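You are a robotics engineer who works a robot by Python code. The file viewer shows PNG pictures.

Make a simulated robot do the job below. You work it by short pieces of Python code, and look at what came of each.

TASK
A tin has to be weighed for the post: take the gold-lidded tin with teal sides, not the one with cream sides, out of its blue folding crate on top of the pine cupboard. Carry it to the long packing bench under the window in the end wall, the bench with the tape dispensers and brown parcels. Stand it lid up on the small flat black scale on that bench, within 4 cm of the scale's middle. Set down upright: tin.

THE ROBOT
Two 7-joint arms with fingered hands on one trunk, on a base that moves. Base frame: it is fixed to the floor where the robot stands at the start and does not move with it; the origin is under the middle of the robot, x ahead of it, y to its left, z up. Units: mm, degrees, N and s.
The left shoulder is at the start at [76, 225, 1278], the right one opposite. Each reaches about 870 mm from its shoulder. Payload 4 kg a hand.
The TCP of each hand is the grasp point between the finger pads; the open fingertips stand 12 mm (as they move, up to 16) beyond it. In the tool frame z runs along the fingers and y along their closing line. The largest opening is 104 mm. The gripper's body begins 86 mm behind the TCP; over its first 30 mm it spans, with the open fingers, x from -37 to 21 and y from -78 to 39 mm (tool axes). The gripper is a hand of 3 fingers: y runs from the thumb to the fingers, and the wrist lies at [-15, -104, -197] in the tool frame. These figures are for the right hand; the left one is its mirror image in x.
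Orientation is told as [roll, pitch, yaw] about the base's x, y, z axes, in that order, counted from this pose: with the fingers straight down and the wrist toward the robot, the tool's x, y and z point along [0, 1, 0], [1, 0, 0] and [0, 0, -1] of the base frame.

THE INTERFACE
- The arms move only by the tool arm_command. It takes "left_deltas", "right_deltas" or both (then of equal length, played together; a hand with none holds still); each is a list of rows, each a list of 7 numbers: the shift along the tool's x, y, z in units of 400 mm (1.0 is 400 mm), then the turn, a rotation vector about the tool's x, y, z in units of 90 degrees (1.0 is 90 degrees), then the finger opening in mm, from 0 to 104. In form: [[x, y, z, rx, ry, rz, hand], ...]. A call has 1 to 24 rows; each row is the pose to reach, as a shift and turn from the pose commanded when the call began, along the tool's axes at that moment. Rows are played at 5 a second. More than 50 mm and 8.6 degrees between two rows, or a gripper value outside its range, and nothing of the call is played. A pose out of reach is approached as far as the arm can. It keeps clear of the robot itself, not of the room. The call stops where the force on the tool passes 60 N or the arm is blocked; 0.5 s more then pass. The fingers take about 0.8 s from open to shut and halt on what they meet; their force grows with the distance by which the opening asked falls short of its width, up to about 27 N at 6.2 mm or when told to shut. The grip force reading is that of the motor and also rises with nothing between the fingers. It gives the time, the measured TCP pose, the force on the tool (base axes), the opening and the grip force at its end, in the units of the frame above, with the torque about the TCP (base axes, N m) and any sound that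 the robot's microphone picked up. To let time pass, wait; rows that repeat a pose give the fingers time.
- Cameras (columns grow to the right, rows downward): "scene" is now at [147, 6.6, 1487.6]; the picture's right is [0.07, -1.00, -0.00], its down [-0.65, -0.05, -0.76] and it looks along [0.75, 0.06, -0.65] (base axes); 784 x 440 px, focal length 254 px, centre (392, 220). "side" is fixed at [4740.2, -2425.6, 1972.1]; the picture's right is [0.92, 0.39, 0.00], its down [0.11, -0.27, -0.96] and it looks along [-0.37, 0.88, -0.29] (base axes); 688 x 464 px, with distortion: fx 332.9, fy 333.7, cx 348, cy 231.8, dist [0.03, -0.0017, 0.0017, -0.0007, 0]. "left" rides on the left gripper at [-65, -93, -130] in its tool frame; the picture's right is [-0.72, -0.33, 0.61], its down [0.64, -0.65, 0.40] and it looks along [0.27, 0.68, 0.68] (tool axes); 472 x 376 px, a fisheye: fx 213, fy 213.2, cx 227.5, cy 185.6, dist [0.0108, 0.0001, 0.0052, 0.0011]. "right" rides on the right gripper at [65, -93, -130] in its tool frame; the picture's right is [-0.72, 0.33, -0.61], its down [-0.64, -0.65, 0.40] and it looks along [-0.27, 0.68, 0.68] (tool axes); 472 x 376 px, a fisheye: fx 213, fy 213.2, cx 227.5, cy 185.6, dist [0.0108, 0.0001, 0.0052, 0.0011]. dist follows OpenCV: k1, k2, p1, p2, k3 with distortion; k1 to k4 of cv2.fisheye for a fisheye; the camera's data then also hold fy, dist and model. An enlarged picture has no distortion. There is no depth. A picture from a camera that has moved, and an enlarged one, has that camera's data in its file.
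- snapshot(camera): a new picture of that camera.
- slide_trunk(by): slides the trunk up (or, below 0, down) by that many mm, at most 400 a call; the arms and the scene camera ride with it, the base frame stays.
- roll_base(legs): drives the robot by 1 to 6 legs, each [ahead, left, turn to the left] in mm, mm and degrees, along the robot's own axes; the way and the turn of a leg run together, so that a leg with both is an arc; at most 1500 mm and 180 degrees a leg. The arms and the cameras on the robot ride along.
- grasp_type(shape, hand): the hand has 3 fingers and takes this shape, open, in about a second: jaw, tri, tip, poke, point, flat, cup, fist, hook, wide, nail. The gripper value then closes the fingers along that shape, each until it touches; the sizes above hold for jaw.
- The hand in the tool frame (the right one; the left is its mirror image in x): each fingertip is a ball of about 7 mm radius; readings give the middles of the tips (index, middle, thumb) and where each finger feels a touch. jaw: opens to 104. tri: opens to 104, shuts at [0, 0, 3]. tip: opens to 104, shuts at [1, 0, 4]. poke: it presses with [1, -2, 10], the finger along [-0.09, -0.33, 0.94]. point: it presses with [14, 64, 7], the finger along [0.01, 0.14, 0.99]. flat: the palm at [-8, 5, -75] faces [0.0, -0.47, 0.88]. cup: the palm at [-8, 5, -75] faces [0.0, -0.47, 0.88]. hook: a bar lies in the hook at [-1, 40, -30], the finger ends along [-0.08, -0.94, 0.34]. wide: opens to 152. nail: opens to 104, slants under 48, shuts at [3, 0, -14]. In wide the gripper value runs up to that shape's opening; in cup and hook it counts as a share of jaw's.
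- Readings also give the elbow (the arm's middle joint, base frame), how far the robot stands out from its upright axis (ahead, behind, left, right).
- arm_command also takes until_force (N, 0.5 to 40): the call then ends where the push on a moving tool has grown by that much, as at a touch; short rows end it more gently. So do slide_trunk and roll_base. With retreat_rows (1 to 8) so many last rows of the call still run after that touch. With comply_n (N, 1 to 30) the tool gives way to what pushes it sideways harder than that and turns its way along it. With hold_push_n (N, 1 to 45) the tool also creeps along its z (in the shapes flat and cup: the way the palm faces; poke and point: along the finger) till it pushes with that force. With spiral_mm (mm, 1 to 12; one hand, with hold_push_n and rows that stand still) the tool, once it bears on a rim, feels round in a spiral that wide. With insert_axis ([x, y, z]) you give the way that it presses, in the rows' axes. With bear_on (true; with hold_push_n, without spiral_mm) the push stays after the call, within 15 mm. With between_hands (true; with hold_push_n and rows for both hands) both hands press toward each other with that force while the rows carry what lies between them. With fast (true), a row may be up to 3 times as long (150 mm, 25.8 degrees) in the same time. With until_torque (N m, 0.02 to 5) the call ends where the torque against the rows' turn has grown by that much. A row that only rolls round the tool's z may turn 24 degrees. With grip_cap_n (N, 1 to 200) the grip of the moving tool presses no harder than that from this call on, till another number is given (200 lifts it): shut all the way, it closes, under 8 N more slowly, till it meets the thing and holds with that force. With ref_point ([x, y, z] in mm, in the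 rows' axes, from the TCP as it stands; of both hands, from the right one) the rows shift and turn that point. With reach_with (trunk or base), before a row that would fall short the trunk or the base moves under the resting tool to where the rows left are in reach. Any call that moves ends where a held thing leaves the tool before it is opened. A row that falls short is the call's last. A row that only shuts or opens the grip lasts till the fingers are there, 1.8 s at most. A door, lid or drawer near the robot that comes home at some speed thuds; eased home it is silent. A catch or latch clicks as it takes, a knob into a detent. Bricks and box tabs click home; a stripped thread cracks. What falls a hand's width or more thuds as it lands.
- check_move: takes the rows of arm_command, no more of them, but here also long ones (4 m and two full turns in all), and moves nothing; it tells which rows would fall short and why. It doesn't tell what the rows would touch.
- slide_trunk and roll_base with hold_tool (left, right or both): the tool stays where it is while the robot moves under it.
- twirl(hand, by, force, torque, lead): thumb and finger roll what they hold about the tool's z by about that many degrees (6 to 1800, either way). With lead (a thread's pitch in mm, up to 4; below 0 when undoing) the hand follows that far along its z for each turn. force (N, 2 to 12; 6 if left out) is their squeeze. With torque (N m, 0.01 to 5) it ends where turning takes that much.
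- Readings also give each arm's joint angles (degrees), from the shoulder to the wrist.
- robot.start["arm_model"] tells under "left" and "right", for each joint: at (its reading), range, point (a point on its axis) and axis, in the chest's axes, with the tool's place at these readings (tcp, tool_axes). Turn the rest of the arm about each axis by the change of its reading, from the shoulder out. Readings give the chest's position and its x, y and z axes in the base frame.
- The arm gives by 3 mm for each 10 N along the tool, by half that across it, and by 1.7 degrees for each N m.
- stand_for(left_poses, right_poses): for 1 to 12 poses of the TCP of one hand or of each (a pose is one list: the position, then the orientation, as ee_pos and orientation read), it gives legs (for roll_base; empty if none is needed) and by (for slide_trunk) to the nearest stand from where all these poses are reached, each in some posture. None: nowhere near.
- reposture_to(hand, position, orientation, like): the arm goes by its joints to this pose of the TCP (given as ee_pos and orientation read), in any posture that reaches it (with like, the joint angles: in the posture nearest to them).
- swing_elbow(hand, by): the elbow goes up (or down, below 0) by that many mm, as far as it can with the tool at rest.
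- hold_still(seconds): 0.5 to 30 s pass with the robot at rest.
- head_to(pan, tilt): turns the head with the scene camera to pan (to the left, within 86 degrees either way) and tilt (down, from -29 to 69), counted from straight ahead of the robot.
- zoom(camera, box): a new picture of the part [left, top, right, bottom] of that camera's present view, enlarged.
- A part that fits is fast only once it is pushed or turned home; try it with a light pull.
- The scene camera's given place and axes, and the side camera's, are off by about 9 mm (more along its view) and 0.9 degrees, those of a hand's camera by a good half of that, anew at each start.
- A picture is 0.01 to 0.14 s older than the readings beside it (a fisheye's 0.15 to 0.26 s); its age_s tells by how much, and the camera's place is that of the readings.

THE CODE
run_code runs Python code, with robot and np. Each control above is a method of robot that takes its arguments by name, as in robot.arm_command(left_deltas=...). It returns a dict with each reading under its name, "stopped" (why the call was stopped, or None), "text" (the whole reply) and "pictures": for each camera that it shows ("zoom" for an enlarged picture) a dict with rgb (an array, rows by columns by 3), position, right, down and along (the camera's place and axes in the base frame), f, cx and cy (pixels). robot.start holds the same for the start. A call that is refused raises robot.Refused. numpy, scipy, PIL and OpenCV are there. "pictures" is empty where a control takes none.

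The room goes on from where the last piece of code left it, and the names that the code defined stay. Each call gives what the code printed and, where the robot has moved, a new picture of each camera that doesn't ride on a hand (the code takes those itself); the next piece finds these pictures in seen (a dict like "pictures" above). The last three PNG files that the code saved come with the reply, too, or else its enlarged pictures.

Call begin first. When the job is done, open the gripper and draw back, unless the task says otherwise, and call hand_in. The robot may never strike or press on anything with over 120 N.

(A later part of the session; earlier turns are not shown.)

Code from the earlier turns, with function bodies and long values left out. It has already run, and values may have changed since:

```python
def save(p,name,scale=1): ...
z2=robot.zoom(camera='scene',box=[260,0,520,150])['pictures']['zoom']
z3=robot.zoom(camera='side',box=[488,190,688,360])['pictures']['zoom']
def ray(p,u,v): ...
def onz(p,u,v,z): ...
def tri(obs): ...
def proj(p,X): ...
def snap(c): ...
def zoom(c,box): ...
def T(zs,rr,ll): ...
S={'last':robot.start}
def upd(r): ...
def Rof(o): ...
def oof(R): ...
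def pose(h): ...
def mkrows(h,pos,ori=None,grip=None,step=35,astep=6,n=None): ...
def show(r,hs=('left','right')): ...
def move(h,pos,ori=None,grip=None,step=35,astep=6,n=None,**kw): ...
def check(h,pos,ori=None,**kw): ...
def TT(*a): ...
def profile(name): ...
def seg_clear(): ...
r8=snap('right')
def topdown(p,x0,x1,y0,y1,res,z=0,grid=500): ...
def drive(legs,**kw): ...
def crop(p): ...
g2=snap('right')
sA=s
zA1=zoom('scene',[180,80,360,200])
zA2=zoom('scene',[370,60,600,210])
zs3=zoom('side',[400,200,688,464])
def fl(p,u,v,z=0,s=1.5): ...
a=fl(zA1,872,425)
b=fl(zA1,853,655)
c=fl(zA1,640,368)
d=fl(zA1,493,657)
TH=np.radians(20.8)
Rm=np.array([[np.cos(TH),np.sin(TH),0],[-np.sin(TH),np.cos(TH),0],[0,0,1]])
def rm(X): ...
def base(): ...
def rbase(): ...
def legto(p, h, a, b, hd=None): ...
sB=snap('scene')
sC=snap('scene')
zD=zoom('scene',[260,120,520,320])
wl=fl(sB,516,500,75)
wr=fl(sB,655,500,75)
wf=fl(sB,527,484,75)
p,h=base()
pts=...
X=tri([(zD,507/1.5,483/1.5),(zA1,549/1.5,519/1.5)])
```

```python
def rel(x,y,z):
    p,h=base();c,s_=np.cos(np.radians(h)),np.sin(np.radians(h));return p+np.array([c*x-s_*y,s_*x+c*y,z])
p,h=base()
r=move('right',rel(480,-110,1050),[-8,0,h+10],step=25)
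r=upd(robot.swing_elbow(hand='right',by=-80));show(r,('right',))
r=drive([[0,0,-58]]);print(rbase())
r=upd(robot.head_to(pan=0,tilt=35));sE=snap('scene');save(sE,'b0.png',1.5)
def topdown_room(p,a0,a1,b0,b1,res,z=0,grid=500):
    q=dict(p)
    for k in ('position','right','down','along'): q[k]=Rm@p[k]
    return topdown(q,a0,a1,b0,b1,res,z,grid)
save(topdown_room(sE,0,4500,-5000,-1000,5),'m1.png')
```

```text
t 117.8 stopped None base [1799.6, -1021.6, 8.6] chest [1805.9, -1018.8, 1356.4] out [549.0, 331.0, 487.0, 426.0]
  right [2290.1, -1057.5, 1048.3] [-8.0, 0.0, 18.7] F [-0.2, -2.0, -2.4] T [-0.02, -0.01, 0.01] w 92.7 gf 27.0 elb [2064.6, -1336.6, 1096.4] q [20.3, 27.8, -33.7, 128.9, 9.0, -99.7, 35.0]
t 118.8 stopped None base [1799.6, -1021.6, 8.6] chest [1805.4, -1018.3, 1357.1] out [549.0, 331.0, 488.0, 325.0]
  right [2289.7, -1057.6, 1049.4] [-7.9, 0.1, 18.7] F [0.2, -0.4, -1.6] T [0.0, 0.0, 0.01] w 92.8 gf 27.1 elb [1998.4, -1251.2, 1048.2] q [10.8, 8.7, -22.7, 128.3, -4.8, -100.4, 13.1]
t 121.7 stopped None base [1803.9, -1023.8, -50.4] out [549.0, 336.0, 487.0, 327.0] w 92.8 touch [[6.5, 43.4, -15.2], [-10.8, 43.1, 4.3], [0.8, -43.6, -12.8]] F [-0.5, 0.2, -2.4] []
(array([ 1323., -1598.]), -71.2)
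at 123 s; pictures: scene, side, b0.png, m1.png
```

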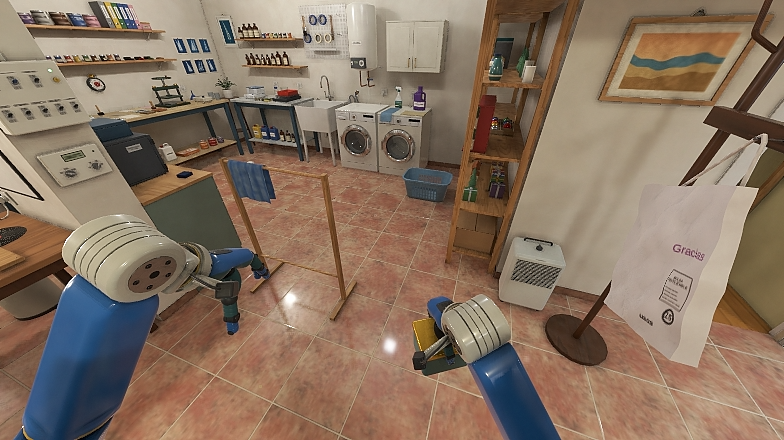

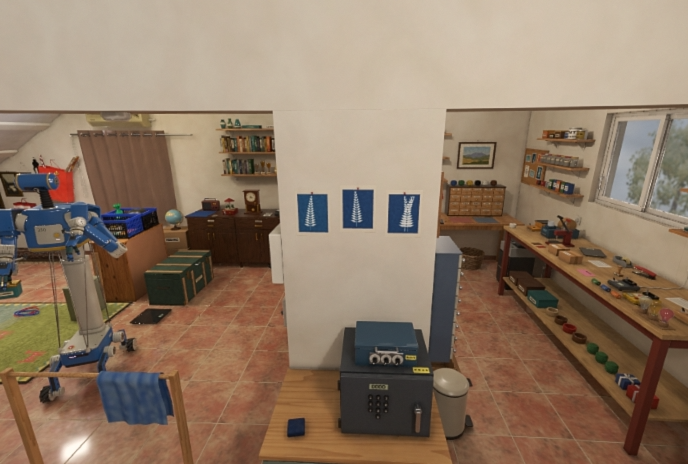

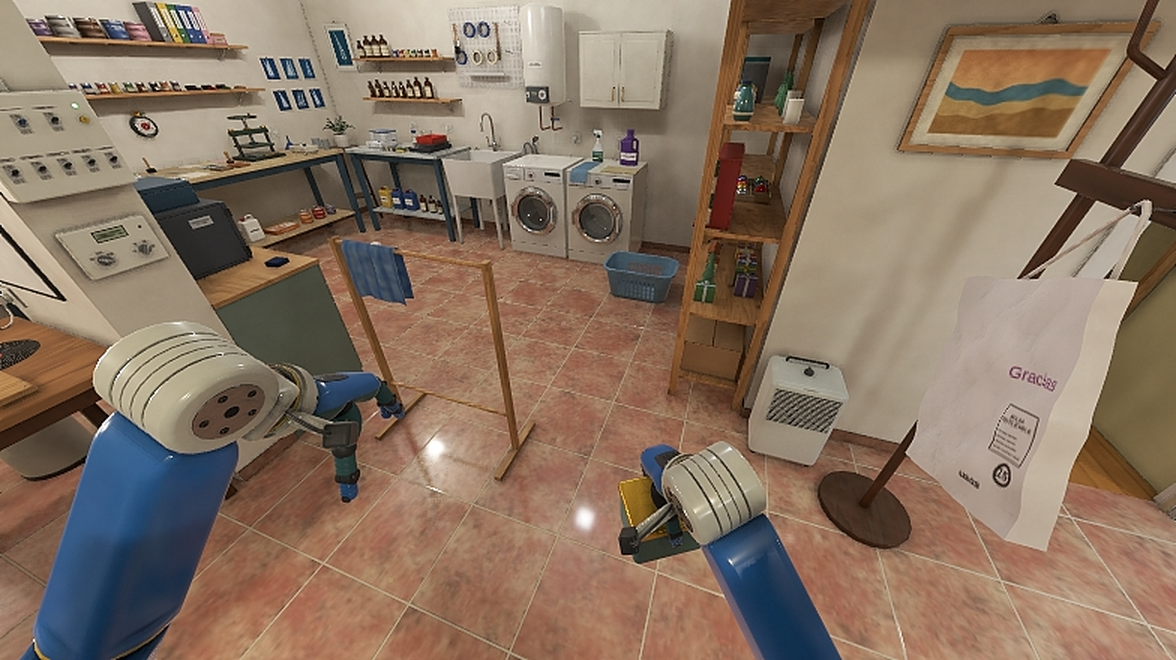

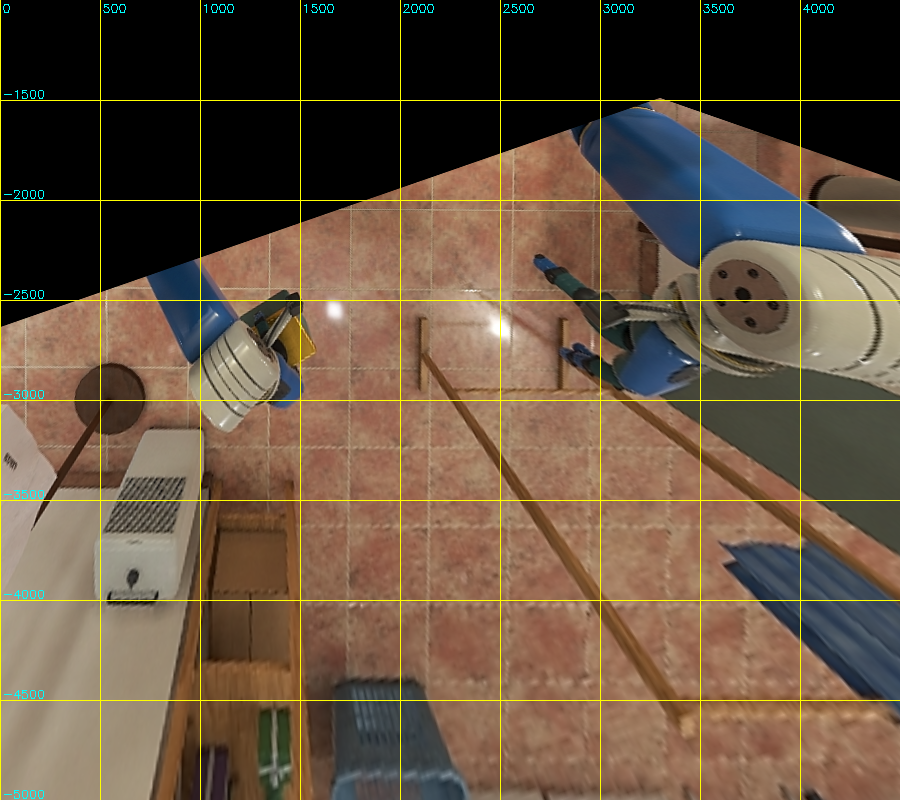

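```python
for a_,b_ in [((907,455),(790,602)),((1045,550),(1045,770)),((968,277),(1075,250))]:
    X=tri([(sE,a_[0]/1.5,a_[1]/1.5),(zA2,b_[0]/1.5,b_[1]/1.5)]);print(rm(X[0]),X[1])
for a_ in [(907,455),(1045,550)]:
    for b_ in [(531,197),(583,218)]:
        X=tri([(sE,a_[0]/1.5,a_[1]/1.5),(sA,*b_)]);print(a_,b_,rm(X[0]),X[1])
```

```text
[  794. -2569.   691.] [58.2, 58.2]
[  387. -2620.   565.] [46.1, 46.1]
[  796. -2786.  1184.] [15.6, 15.6]
(907, 455) (531, 197) [  794. -2570.   690.] [58.3, 58.3]
(907, 455) (583, 218) [  623. -2858.   518.] [19.3, 19.3]
(1045, 550) (531, 197) [  631. -2380.   769.] [13.3, 13.3]
(1045, 550) (583, 218) [  449. -2573.   648.] [62.8, 62.8]
at 123 s; pictures: none, as the robot has not moved
```

```python
p,h=base()
L=legto(p,h,1360,-2565)
r=drive([L,[0,0,(-54+20.8)-h]]);print(rbase())
r=upd(robot.head_to(pan=0,tilt=45));sF=snap('scene');save(sF,'b0.png',1.5)
save(topdown_room(sF,500,3500,-4700,-2200,3.3),'m1.png')
```

```text
t 129.5 stopped None base [2178.8, -1907.5, -33.3] out [550.0, 347.0, 485.0, 329.0] w 90.4 touch [[7.1, 42.9, -15.2], [-11.1, 43.2, 4.5], [1.4, -44.5, -12.5]] F [0.3, -0.2, -2.1] []
(array([ 1359., -2557.]), -54.1)
at 131 s; pictures: scene, side, b0.png, m1.png
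```

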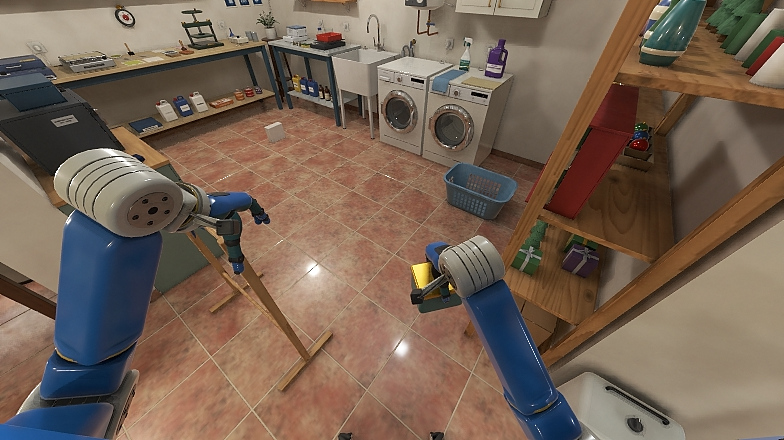

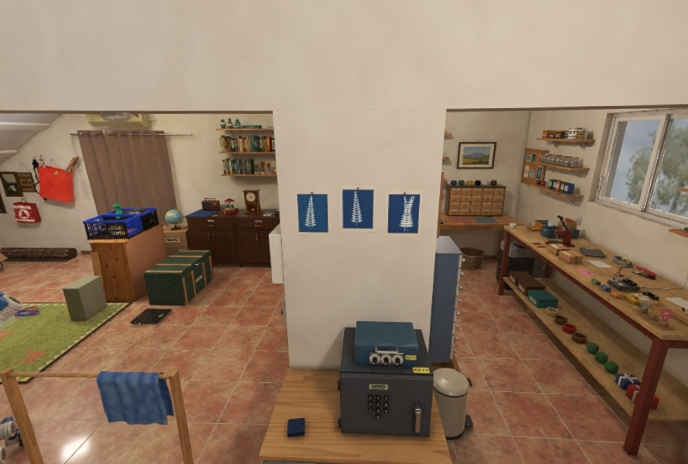

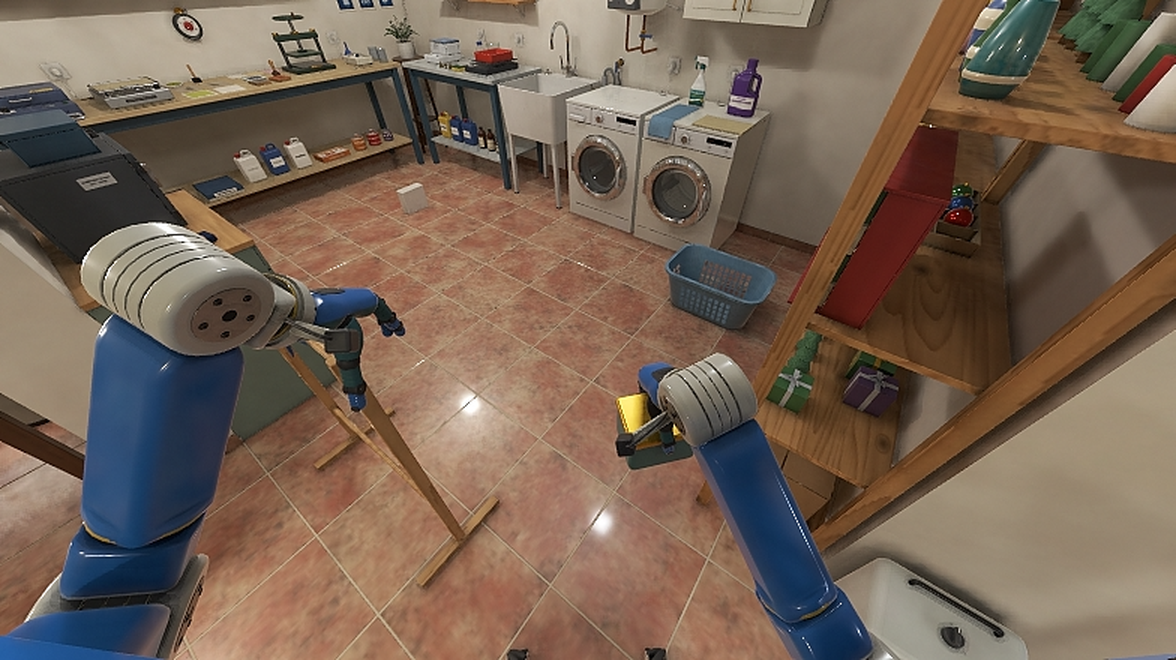

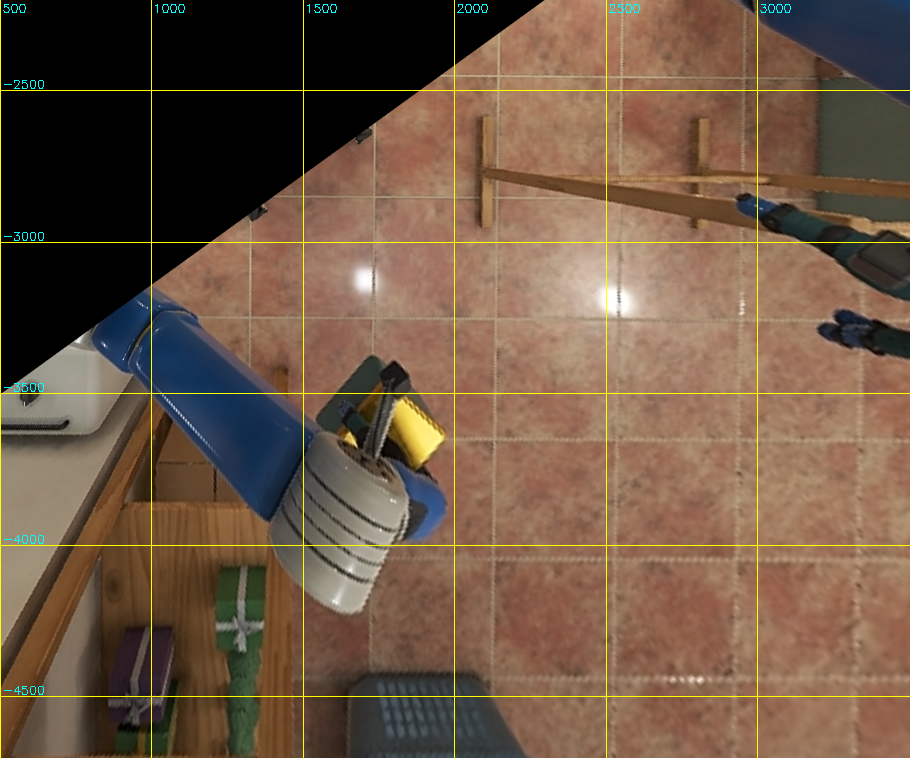

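```python
r=drive([[1300,0,0]]);print(rbase())
if not r['stopped']:
    r=drive([[0,0,54]]);print(rbase())
r=upd(robot.head_to(pan=0,tilt=35));sG=snap('scene');save(sG,'b0.png',1.5)
save(topdown_room(sG,2000,6500,-5200,-1500,5),'m1.png')
g3=snap('right');save(np.hstack([crop(r8),crop(g2),crop(g3)]),'g.png');print(r['right_fingertips'],r['right_touch'])
```

```text
t 137.0 stopped None base [3271.1, -2627.1, -33.5] out [550.0, 347.0, 487.0, 327.0] w 90.6 touch [[6.8, 43.2, -14.9], [-11.5, 42.8, 3.9], [-0.2, -44.2, -13.2]] F [0.1, 0.5, -2.1] []
(array([ 2125., -3617.]), -54.3)
t 139.7 stopped None base [3269.5, -2627.8, 20.3] out [549.0, 326.0, 488.0, 326.0] w 91.6 touch [[7.1, 44.7, -14.6], [-10.7, 43.3, 4.5], [1.0, -44.0, -12.6]] F [-0.3, 0.4, -1.6] []
(array([ 2123., -3618.]), -0.5)
[[5.1, 55.0, 3.3], [-11.1, 47.4, 6.5], [2.3, -48.5, 4.7]] [[5.3, 43.7, -14.6], [-11.5, 42.4, 3.6], [2.1, -43.4, -13.5]]
at 141 s; pictures: scene, side, b0.png, m1.png, g.png
```

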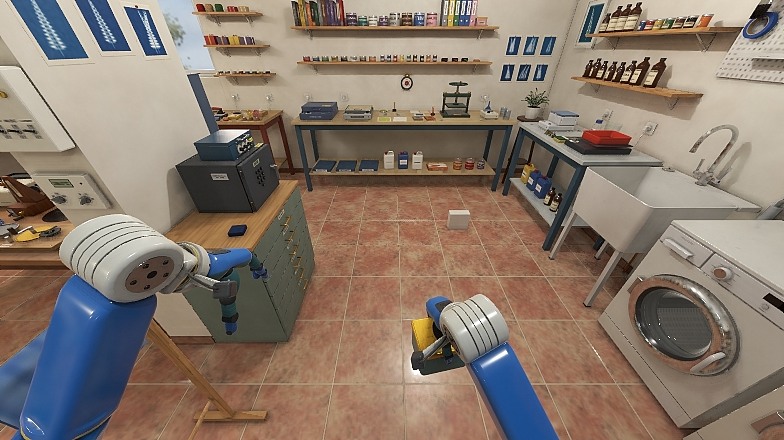

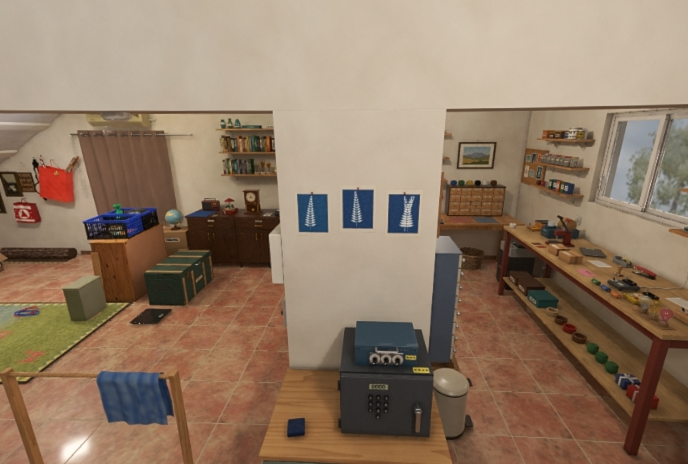

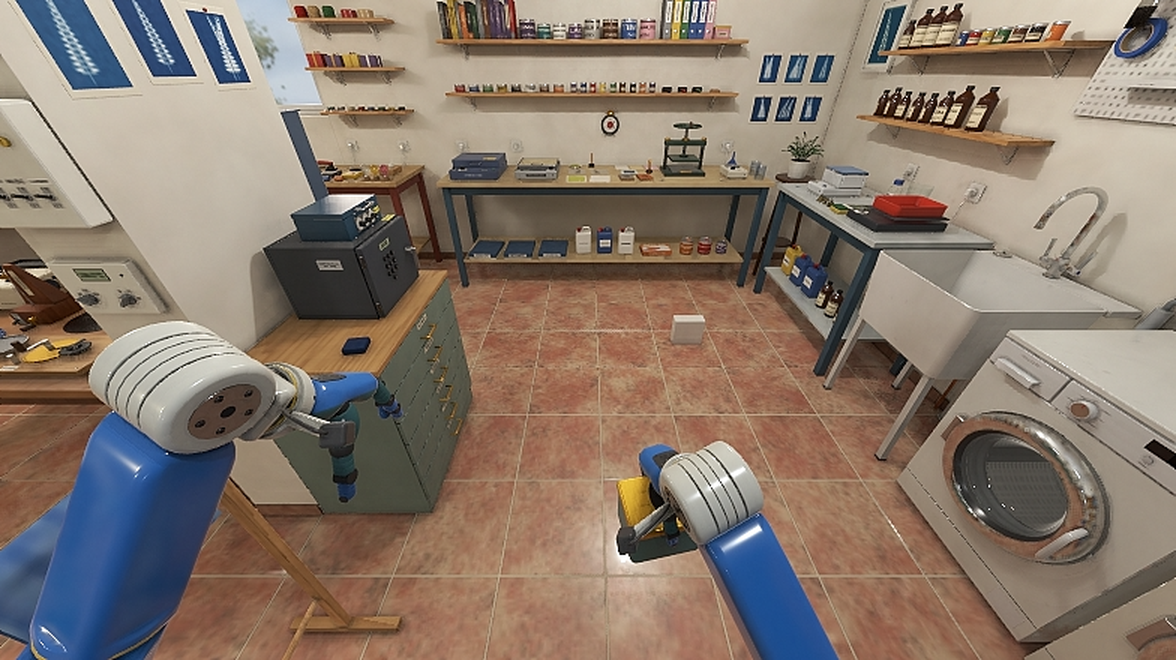

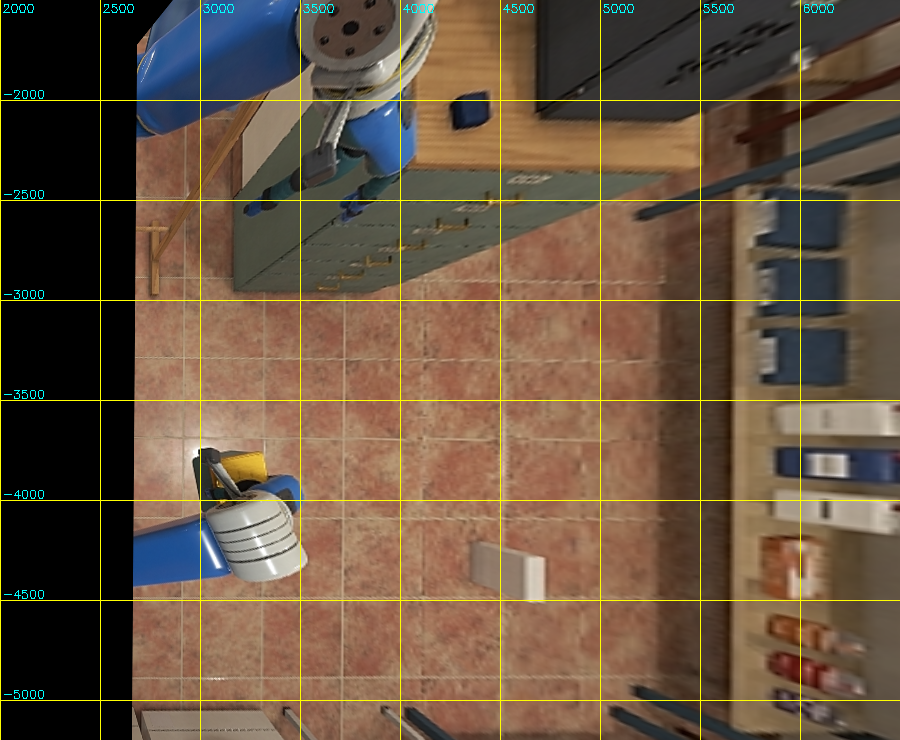

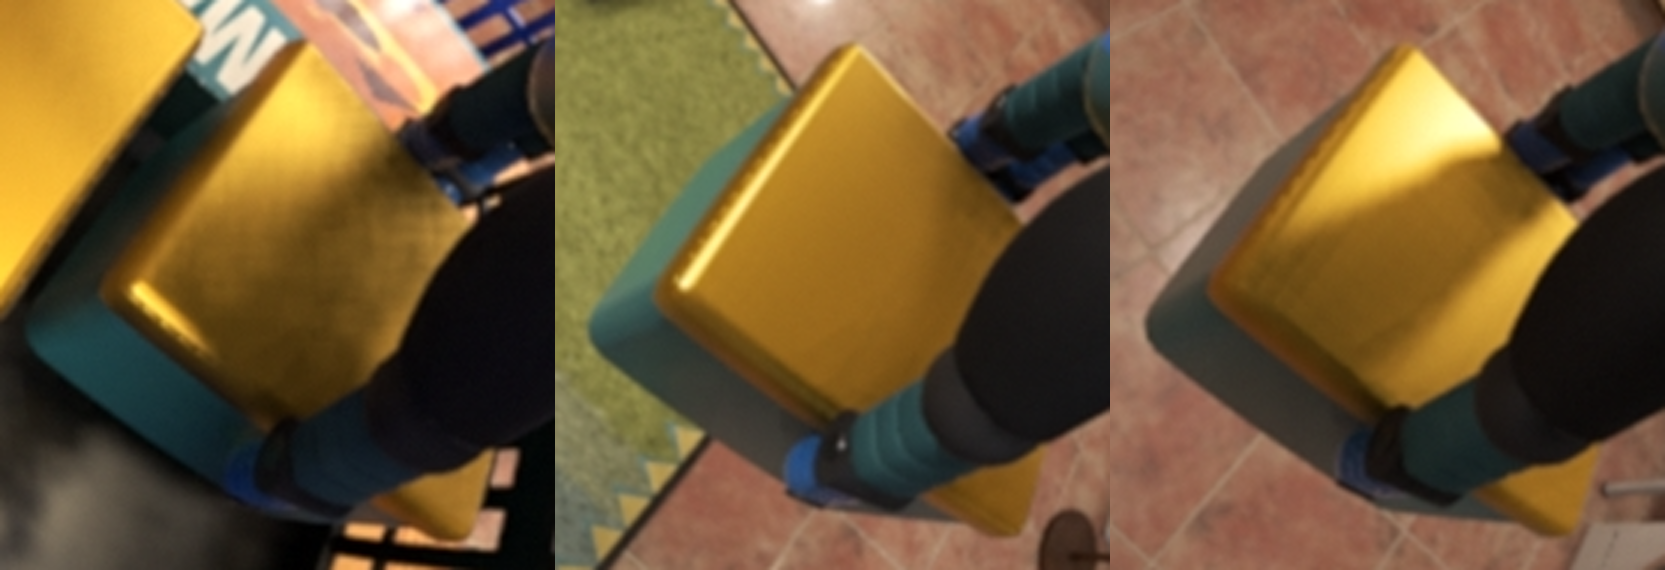

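```python
r=drive([[1200,40,0],[1180,30,0]]);print(rbase())
if not r['stopped']:
    r=drive([[0,0,90]]);print(rbase())
r=upd(robot.head_to(pan=0,tilt=35));sH=snap('scene');save(sH,'b0.png',1.5)
save(topdown_room(sH,3000,6300,-3300,600,4.5),'m1.png')
zH=zoom('scene',[290,60,560,230]);save(zH,'b1.png',1.5)
```

```text
t 152.6 stopped None base [5469.6, -1754.9, 19.4] out [547.0, 342.0, 487.0, 327.0] w 91.1 touch [[7.1, 44.2, -14.8], [-10.5, 44.7, 3.5], [1.4, -43.8, -11.8]] F [0.4, 0.2, -2.5] []
(array([ 4490., -3583.]), -1.4)
t 157.0 stopped None base [5473.9, -1756.9, 111.0] out [549.0, 339.0, 487.0, 327.0] w 91.3 touch [[6.8, 43.9, -14.1], [-11.4, 44.1, 4.2], [-0.5, -43.8, -11.4]] F [-0.2, 0.1, -3.4] []
(array([ 4493., -3586.]), 90.2)
at 158 s; pictures: scene, side, b0.png, m1.png, b1.png
```

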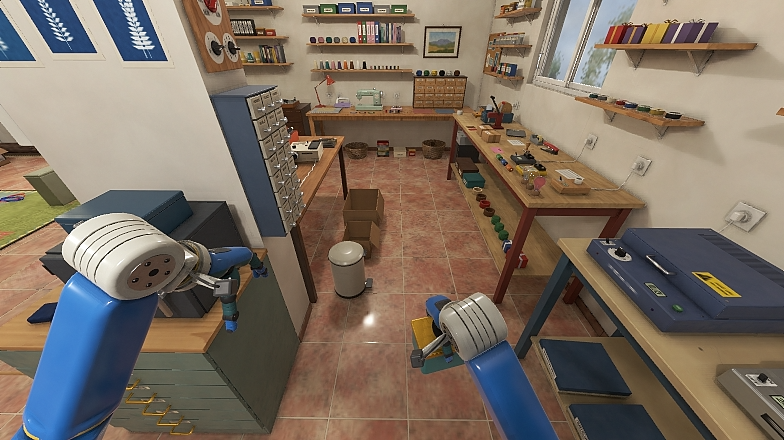

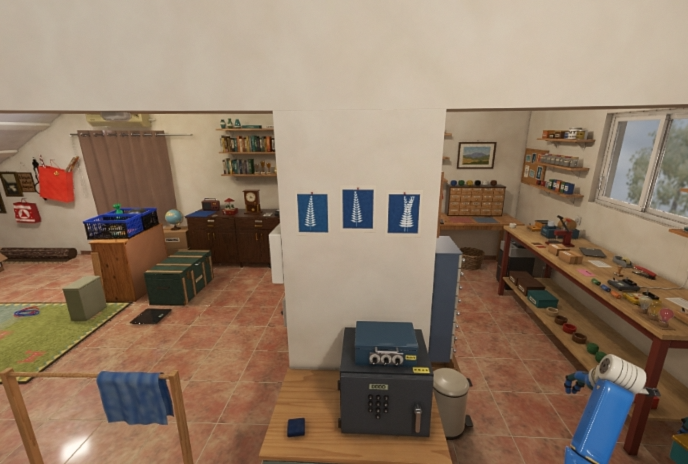

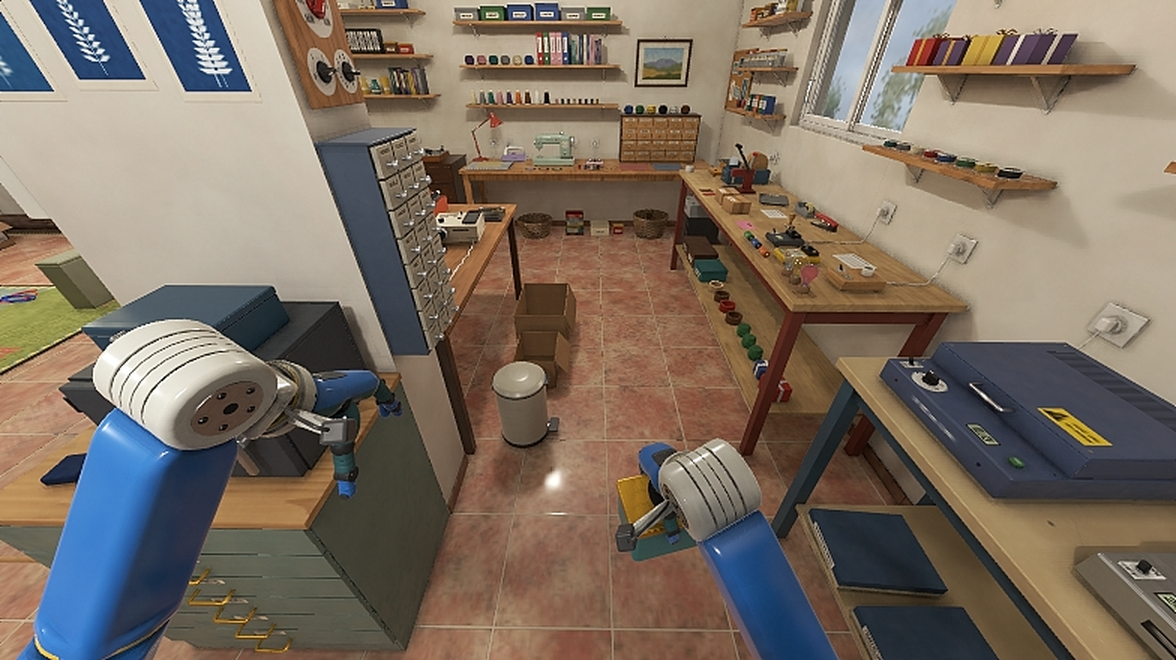

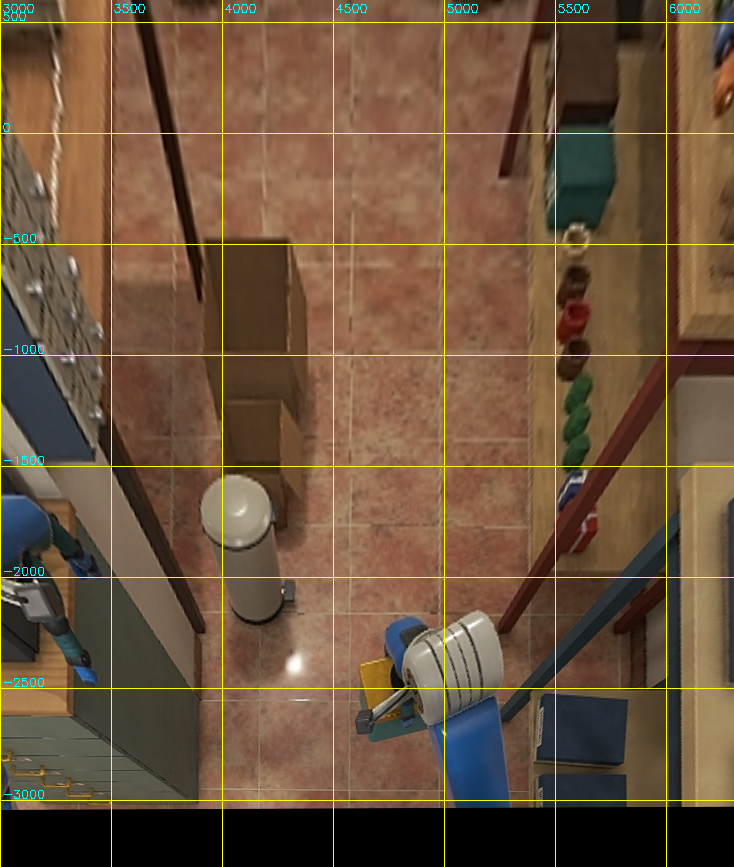

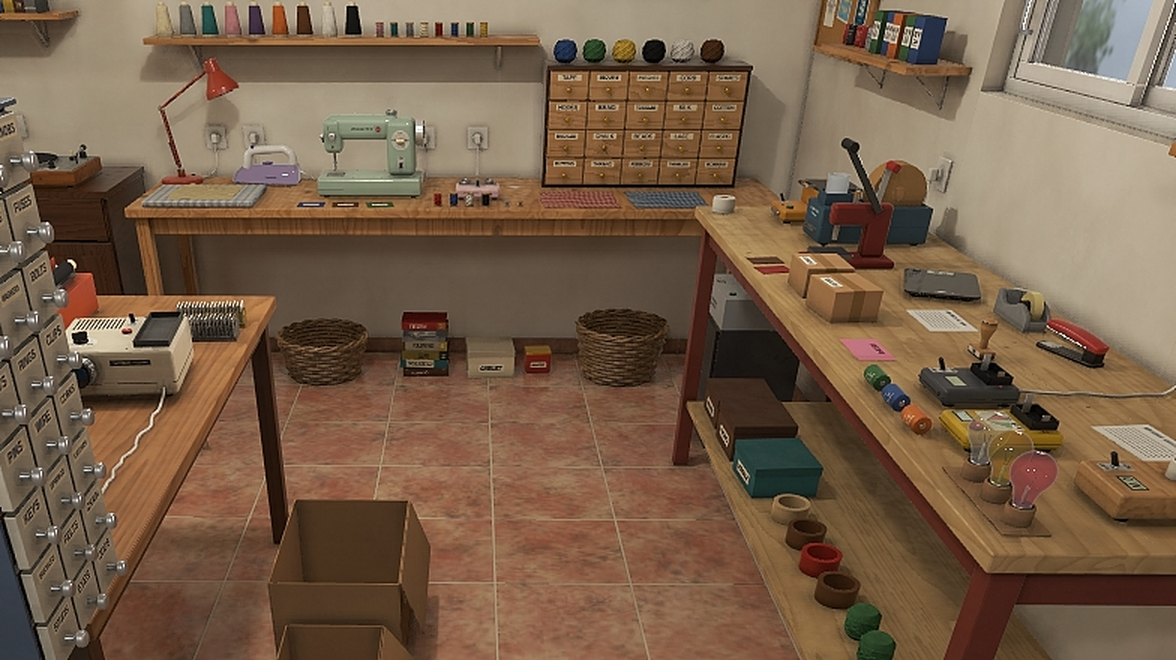

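```python
X=tri([(zH,941/1.5,283/1.5),(zs3,758/1.5,136/1.5),(z3,407,167)]);print('scale',X,rm(X[0]))
print('scale on z',rm(fl(zH,941,283,845)),rm(fl(zs3,758,136,845)))
print('bench corner',rm(fl(zH,990,556,825)),rm(fl(zH,696,207,825)),'leg',rm(fl(zH,680,464)),rm(fl(sH,746,454)))
print('box',rm(fl(sH,576,322)),rm(fl(sH,569,350)),rm(fl(sH,568,370)),rm(fl(sH,556,388)),'pedal',rm(fl(sH,560,428)),'table leg',rm(fl(zH,279,543)))
X=tri([(sH,371/1.5,147/1.5),(zs3,417/1.5,140/1.5)]);print('drawer top corner',X[1],rm(X[0]))
print('table far corner',rm(fl(zH,276,297,735)))
```

```text
scale (array([5623.822,  884.068,  955.834]), [32.2, 15.8, 16.5]) [ 5571. -1171.   956.]
scale on z [5694. -898.  845.] [5827. -818.  845.]
bench corner [ 5263. -2189.   825.] [5254.   17.  825.] leg [5269. -201.    0.] [ 5264. -2244.     0.]
box [ 4392. -1084.     0.] [ 4355. -1421.     0.] [ 4358. -1623.    -0.] [ 4295. -1785.     0.] pedal [ 4338. -2086.     0.] table leg [3913. -764.    0.]
drawer top corner [10.7, 10.7] [ 4026. -2540.  1440.]
table far corner [3966. -664.  735.]
at 158 s; pictures: none, as the robot has not moved
```

```python
r=drive([[450,-320,0],[600,0,0]]);print(rbase())
p,h=base()
if not r['stopped']:
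    r=drive([legto(p,h,4820,-1650)]);print(rbase())
r=upd(robot.head_to(pan=-35,tilt=35));sI=snap('scene');save(sI,'b0.png',1.5)
c=proj(sI,Rm.T@np.array([5700,-880,845]))[0];print(c)
zI=zoom('scene',[c[0]-110,c[1]-70,c[0]+110,c[1]+70]);save(zI,'b1.png',1.5)
save(topdown_room(sI,5100,6200,-1600,-100,1.6,z=825,grid=200),'m1.png')
```

```text
t 164.4 stopped None base [5397.1, -655.6, 110.9] out [547.0, 333.0, 487.0, 327.0] w 91.4 touch [[6.9, 44.2, -13.7], [-11.1, 44.0, 4.5], [1.1, -44.3, -11.4]] F [0.2, -0.2, -2.2] []
(array([ 4813., -2529.]), 90.1)
t 169.2 stopped None base [5093.8, 159.0, 111.4] out [548.0, 348.0, 486.0, 328.0] w 91.4 touch [[6.9, 44.4, -13.8], [-10.9, 43.9, 4.1], [1.7, -43.9, -11.8]] F [-0.3, 0.2, -1.8] []
(array([ 4818., -1660.]), 90.6)
[457.58 225.46]
at 171 s; pictures: scene, side, b0.png, b1.png, m1.png
```

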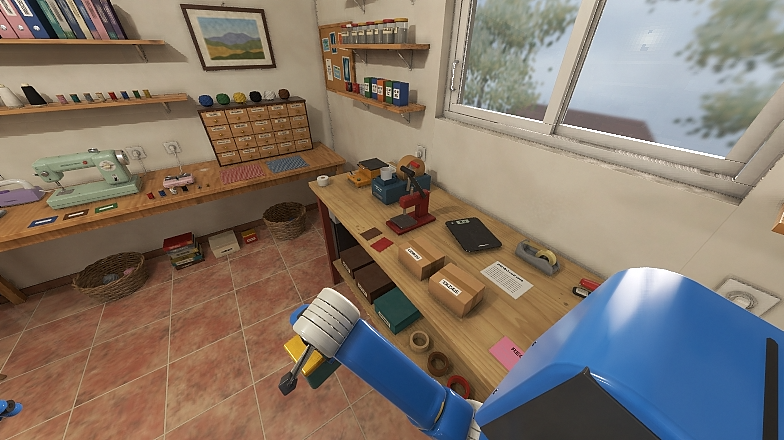

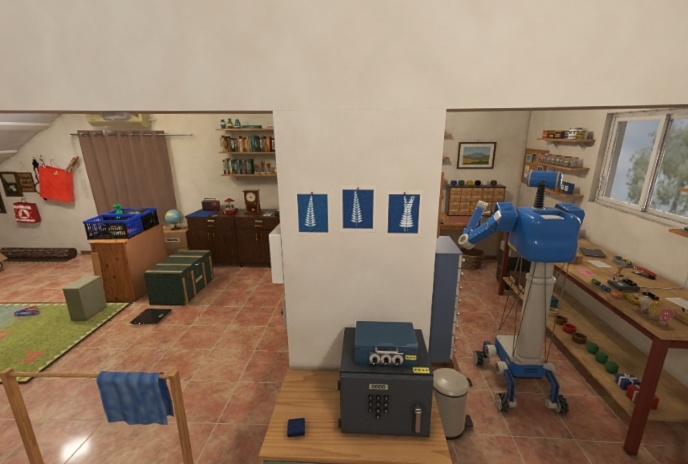

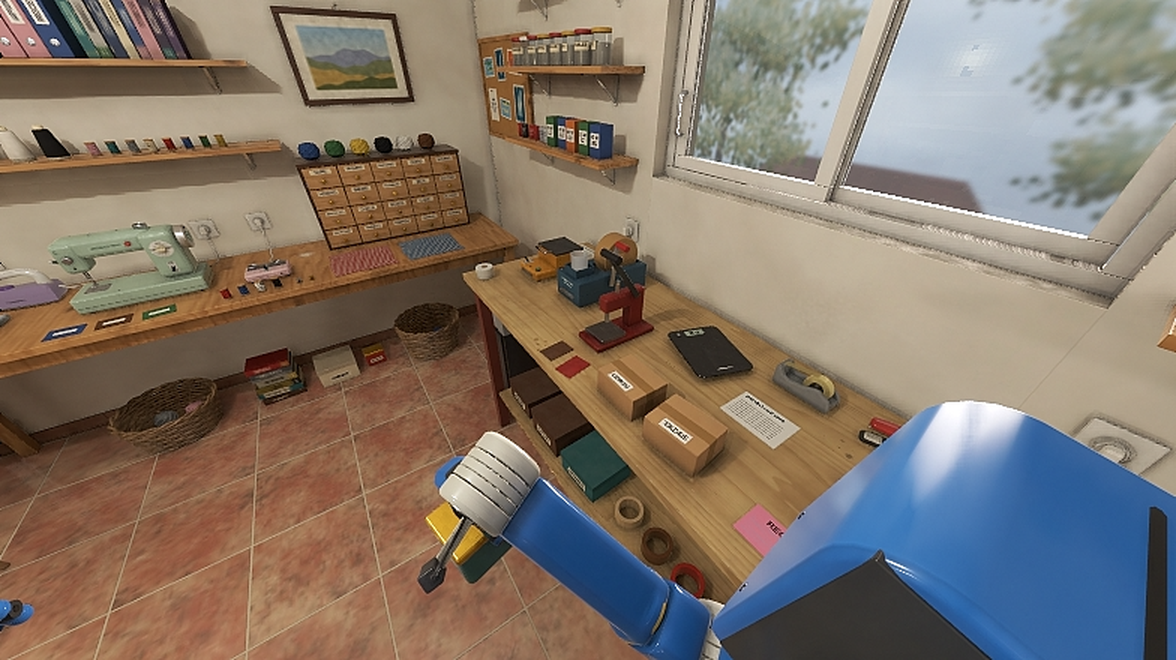

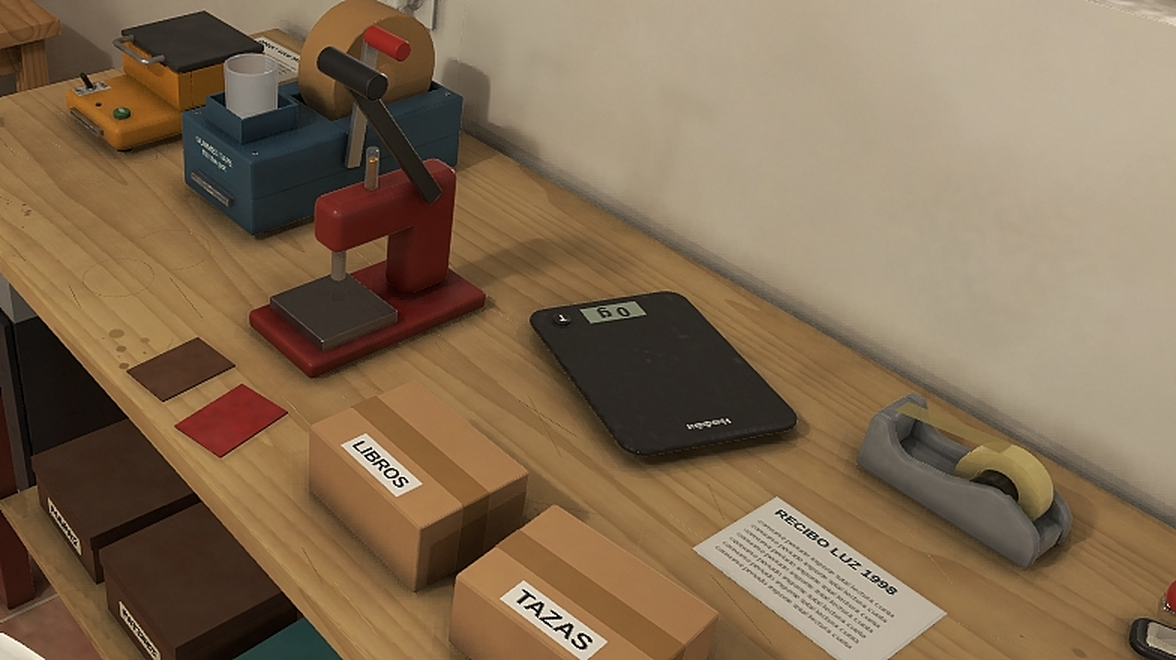

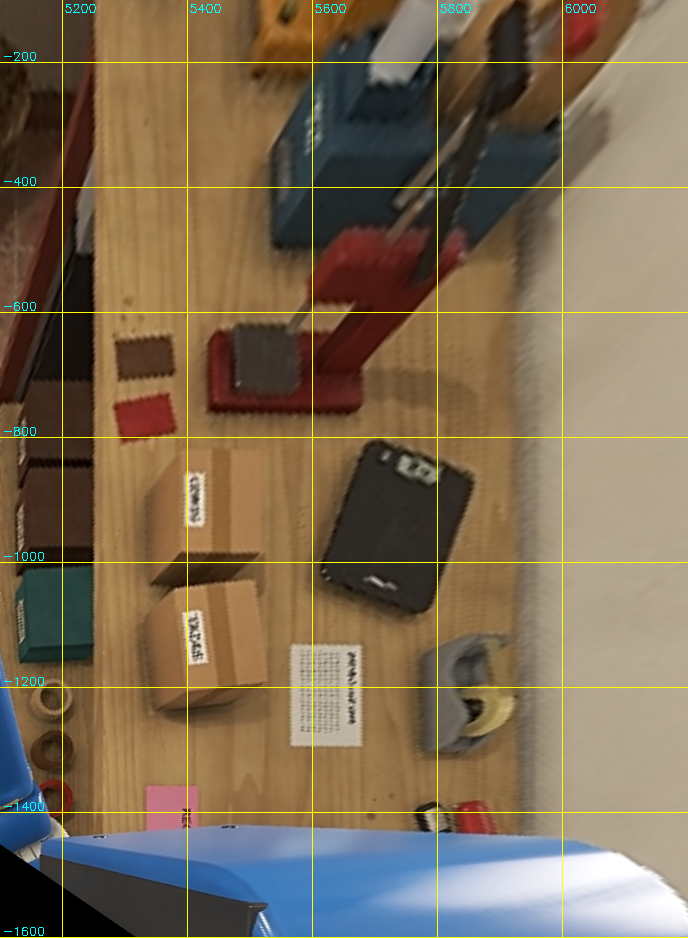

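```python
sc_I=[(522,314),(680,288),(804,424),(628,460)]
print([rm(fl(zI,*c,843)) for c in sc_I],rm(np.mean([fl(zI,*c,843) for c in sc_I],0)))
p,h=base()
r=move('right',rel(490,-150,1130),[-8,0,h+5],step=25)
r=drive([legto(p,h,4920,-1230)]);print(rbase())
for b_ in (-960,):
    T_=Rm.T@np.array([5715,b_,915.])
    for yaw in (-19,10,30):
        print(yaw,robot.stand_for(right_poses=[list(T_)+[-8,0,yaw+20.8],list(T_+[0,0,150])+[-8,0,yaw+20.8]])['text'][:300])
r=upd(robot.head_to(pan=-50,tilt=30))
```

```text
[array([5665., -819.,  843.]), array([5842., -880.,  843.]), array([ 5760., -1097.,   843.]), array([ 5586., -1039.,   843.])] [5713. -959.  843.]
t 171.9 stopped None base [5093.7, 158.7, 111.4] chest [5090.0, 164.6, 1358.0] out [559.0, 348.0, 487.0, 350.0]
  right [5054.4, 670.5, 1128.8] [-8.1, -0.1, 116.4] F [0.7, -0.1, -1.9] T [-0.01, 0.01, -0.01] w 92.8 gf 26.6 elb [5275.5, 472.4, 1082.1] q [22.3, 14.0, -15.4, 132.7, 3.0, -115.4, 16.7]
t 175.3 stopped None base [5034.0, 605.8, 111.5] out [558.0, 341.0, 487.0, 350.0] w 92.1 touch [[6.9, 44.0, -13.9], [-10.8, 44.9, 4.6], [1.4, -44.0, -11.2]] F [0.5, 0.2, -2.7] []
(array([ 4921., -1221.]), 90.7)
Traceback (most recent call last):
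  File "code37", line 9, in <module>
    print(yaw,robot.stand_for(right_poses=[list(T_)+[-8,0,yaw+20.8],list(T_+[0,0,150])+[-8,0,yaw+20.8]])['text'][:300])
              ~~~~~~~~~~~~~~~^^^^^^^^^^^^^^^^^^^^^^^^^^^^^^^^^^^^^^^^^^^^^^^^^^^^^^^^^^^^^^^^^^^^^^^^^^^
Refused: 5683.4314245150335 is not a number from -5000 to 5000
at 175 s; pictures: scene, side
```

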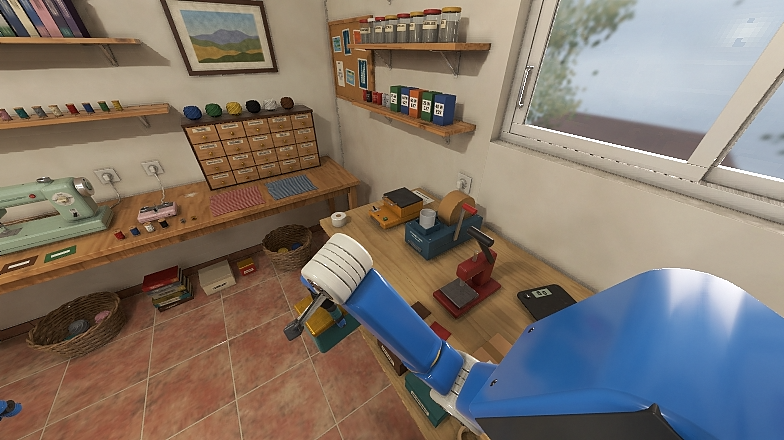

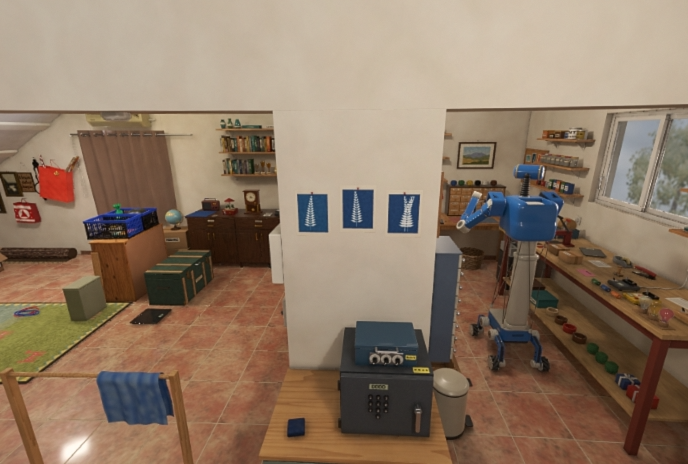

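```python
def W(a,b,z): return Rm.T@np.array([a,b,z],float)
sJ=seen['scene']
X=tri([(zI,352/1.5,70/1.5),(sJ,483,238)]);print('lever',rm(X[0]),X[1])
X=tri([(zI,562/1.5,319/1.5),(sJ,529,295)]);print('button',rm(X[0]),X[1])
X=tri([(zI,613/1.5,312/1.5),(sJ,541,292)]);print('display',rm(X[0]),X[1])
print(rm(pose('right')[0]))
for yaw in (-19,10):
    check('right',W(5713,-959,915),[-8,0,yaw+20.8],step=60,astep=10)
check('right',W(5330,-900,1130),[-8,0,45+20.8])
```

```text
lever [5431. -815. 1180.] [3.5, 3.5]
button [5639. -899.  901.] [6.3, 6.3]
display [5696. -912.  892.] [3.9, 3.9]
[5063. -737. 1130.]
every row is in reach
right fingertips at the last pose, as now bent (base frame): [[5736.0, 1142.0, 911.0], [5730.0, 1124.0, 911.0], [5634.0, 1132.0, 912.0]]
every row is in reach
right fingertips at the last pose, as now bent (base frame): [[5726.0, 1167.0, 911.0], [5729.0, 1148.0, 911.0], [5642.0, 1109.0, 912.0]]
right hand would fall short: row 4, 5, 6, 7, 8, 9 (row 4: joint 4, 6 at its end (1 is at the shoulder); short by 31.0 mm and 5.0 degrees; the last pose is in reach with the trunk moved by 100.0 mm; with reach_with the robot looks for a place from which the rows are in reach)
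right fingertips at the last pose, as now bent (base frame): [[5320.0, 1104.0, 1125.0], [5333.0, 1090.0, 1126.0], [5284.0, 1008.0, 1126.0]]
at 175 s; pictures: scene, side
```

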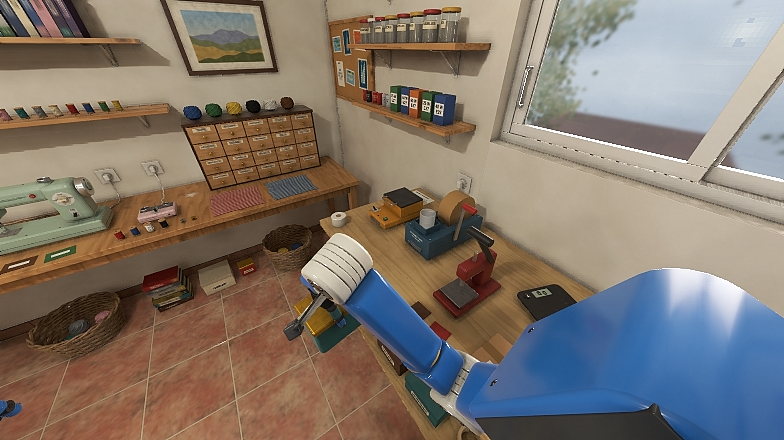

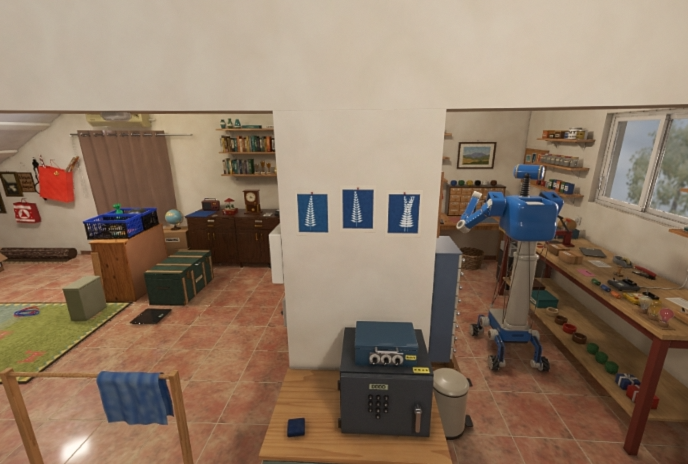

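```python
r=drive([[-280,0,0]]);print(rbase())
r=upd(robot.head_to(pan=-40,tilt=32));sK=snap('scene')
c=proj(sK,W(5620,-880,900))[0];print(c)
zK=zoom('scene',[c[0]-110,c[1]-70,c[0]+110,c[1]+70]);save(zK,'b1.png',1.5)
rK=snap('right');save(rK,'rK.png',2)
```

```text
t 177.9 stopped None base [5133.9, 343.0, 111.1] out [559.0, 340.0, 487.0, 350.0] w 92.1 touch [[7.1, 43.1, -13.7], [-11.4, 44.2, 4.4], [1.9, -44.4, -12.2]] F [-0.1, 0.0, -1.7] []
(array([ 4921., -1502.]), 90.3)
[435.504 260.591]
at 179 s; pictures: scene, side, b1.png, rK.png
```

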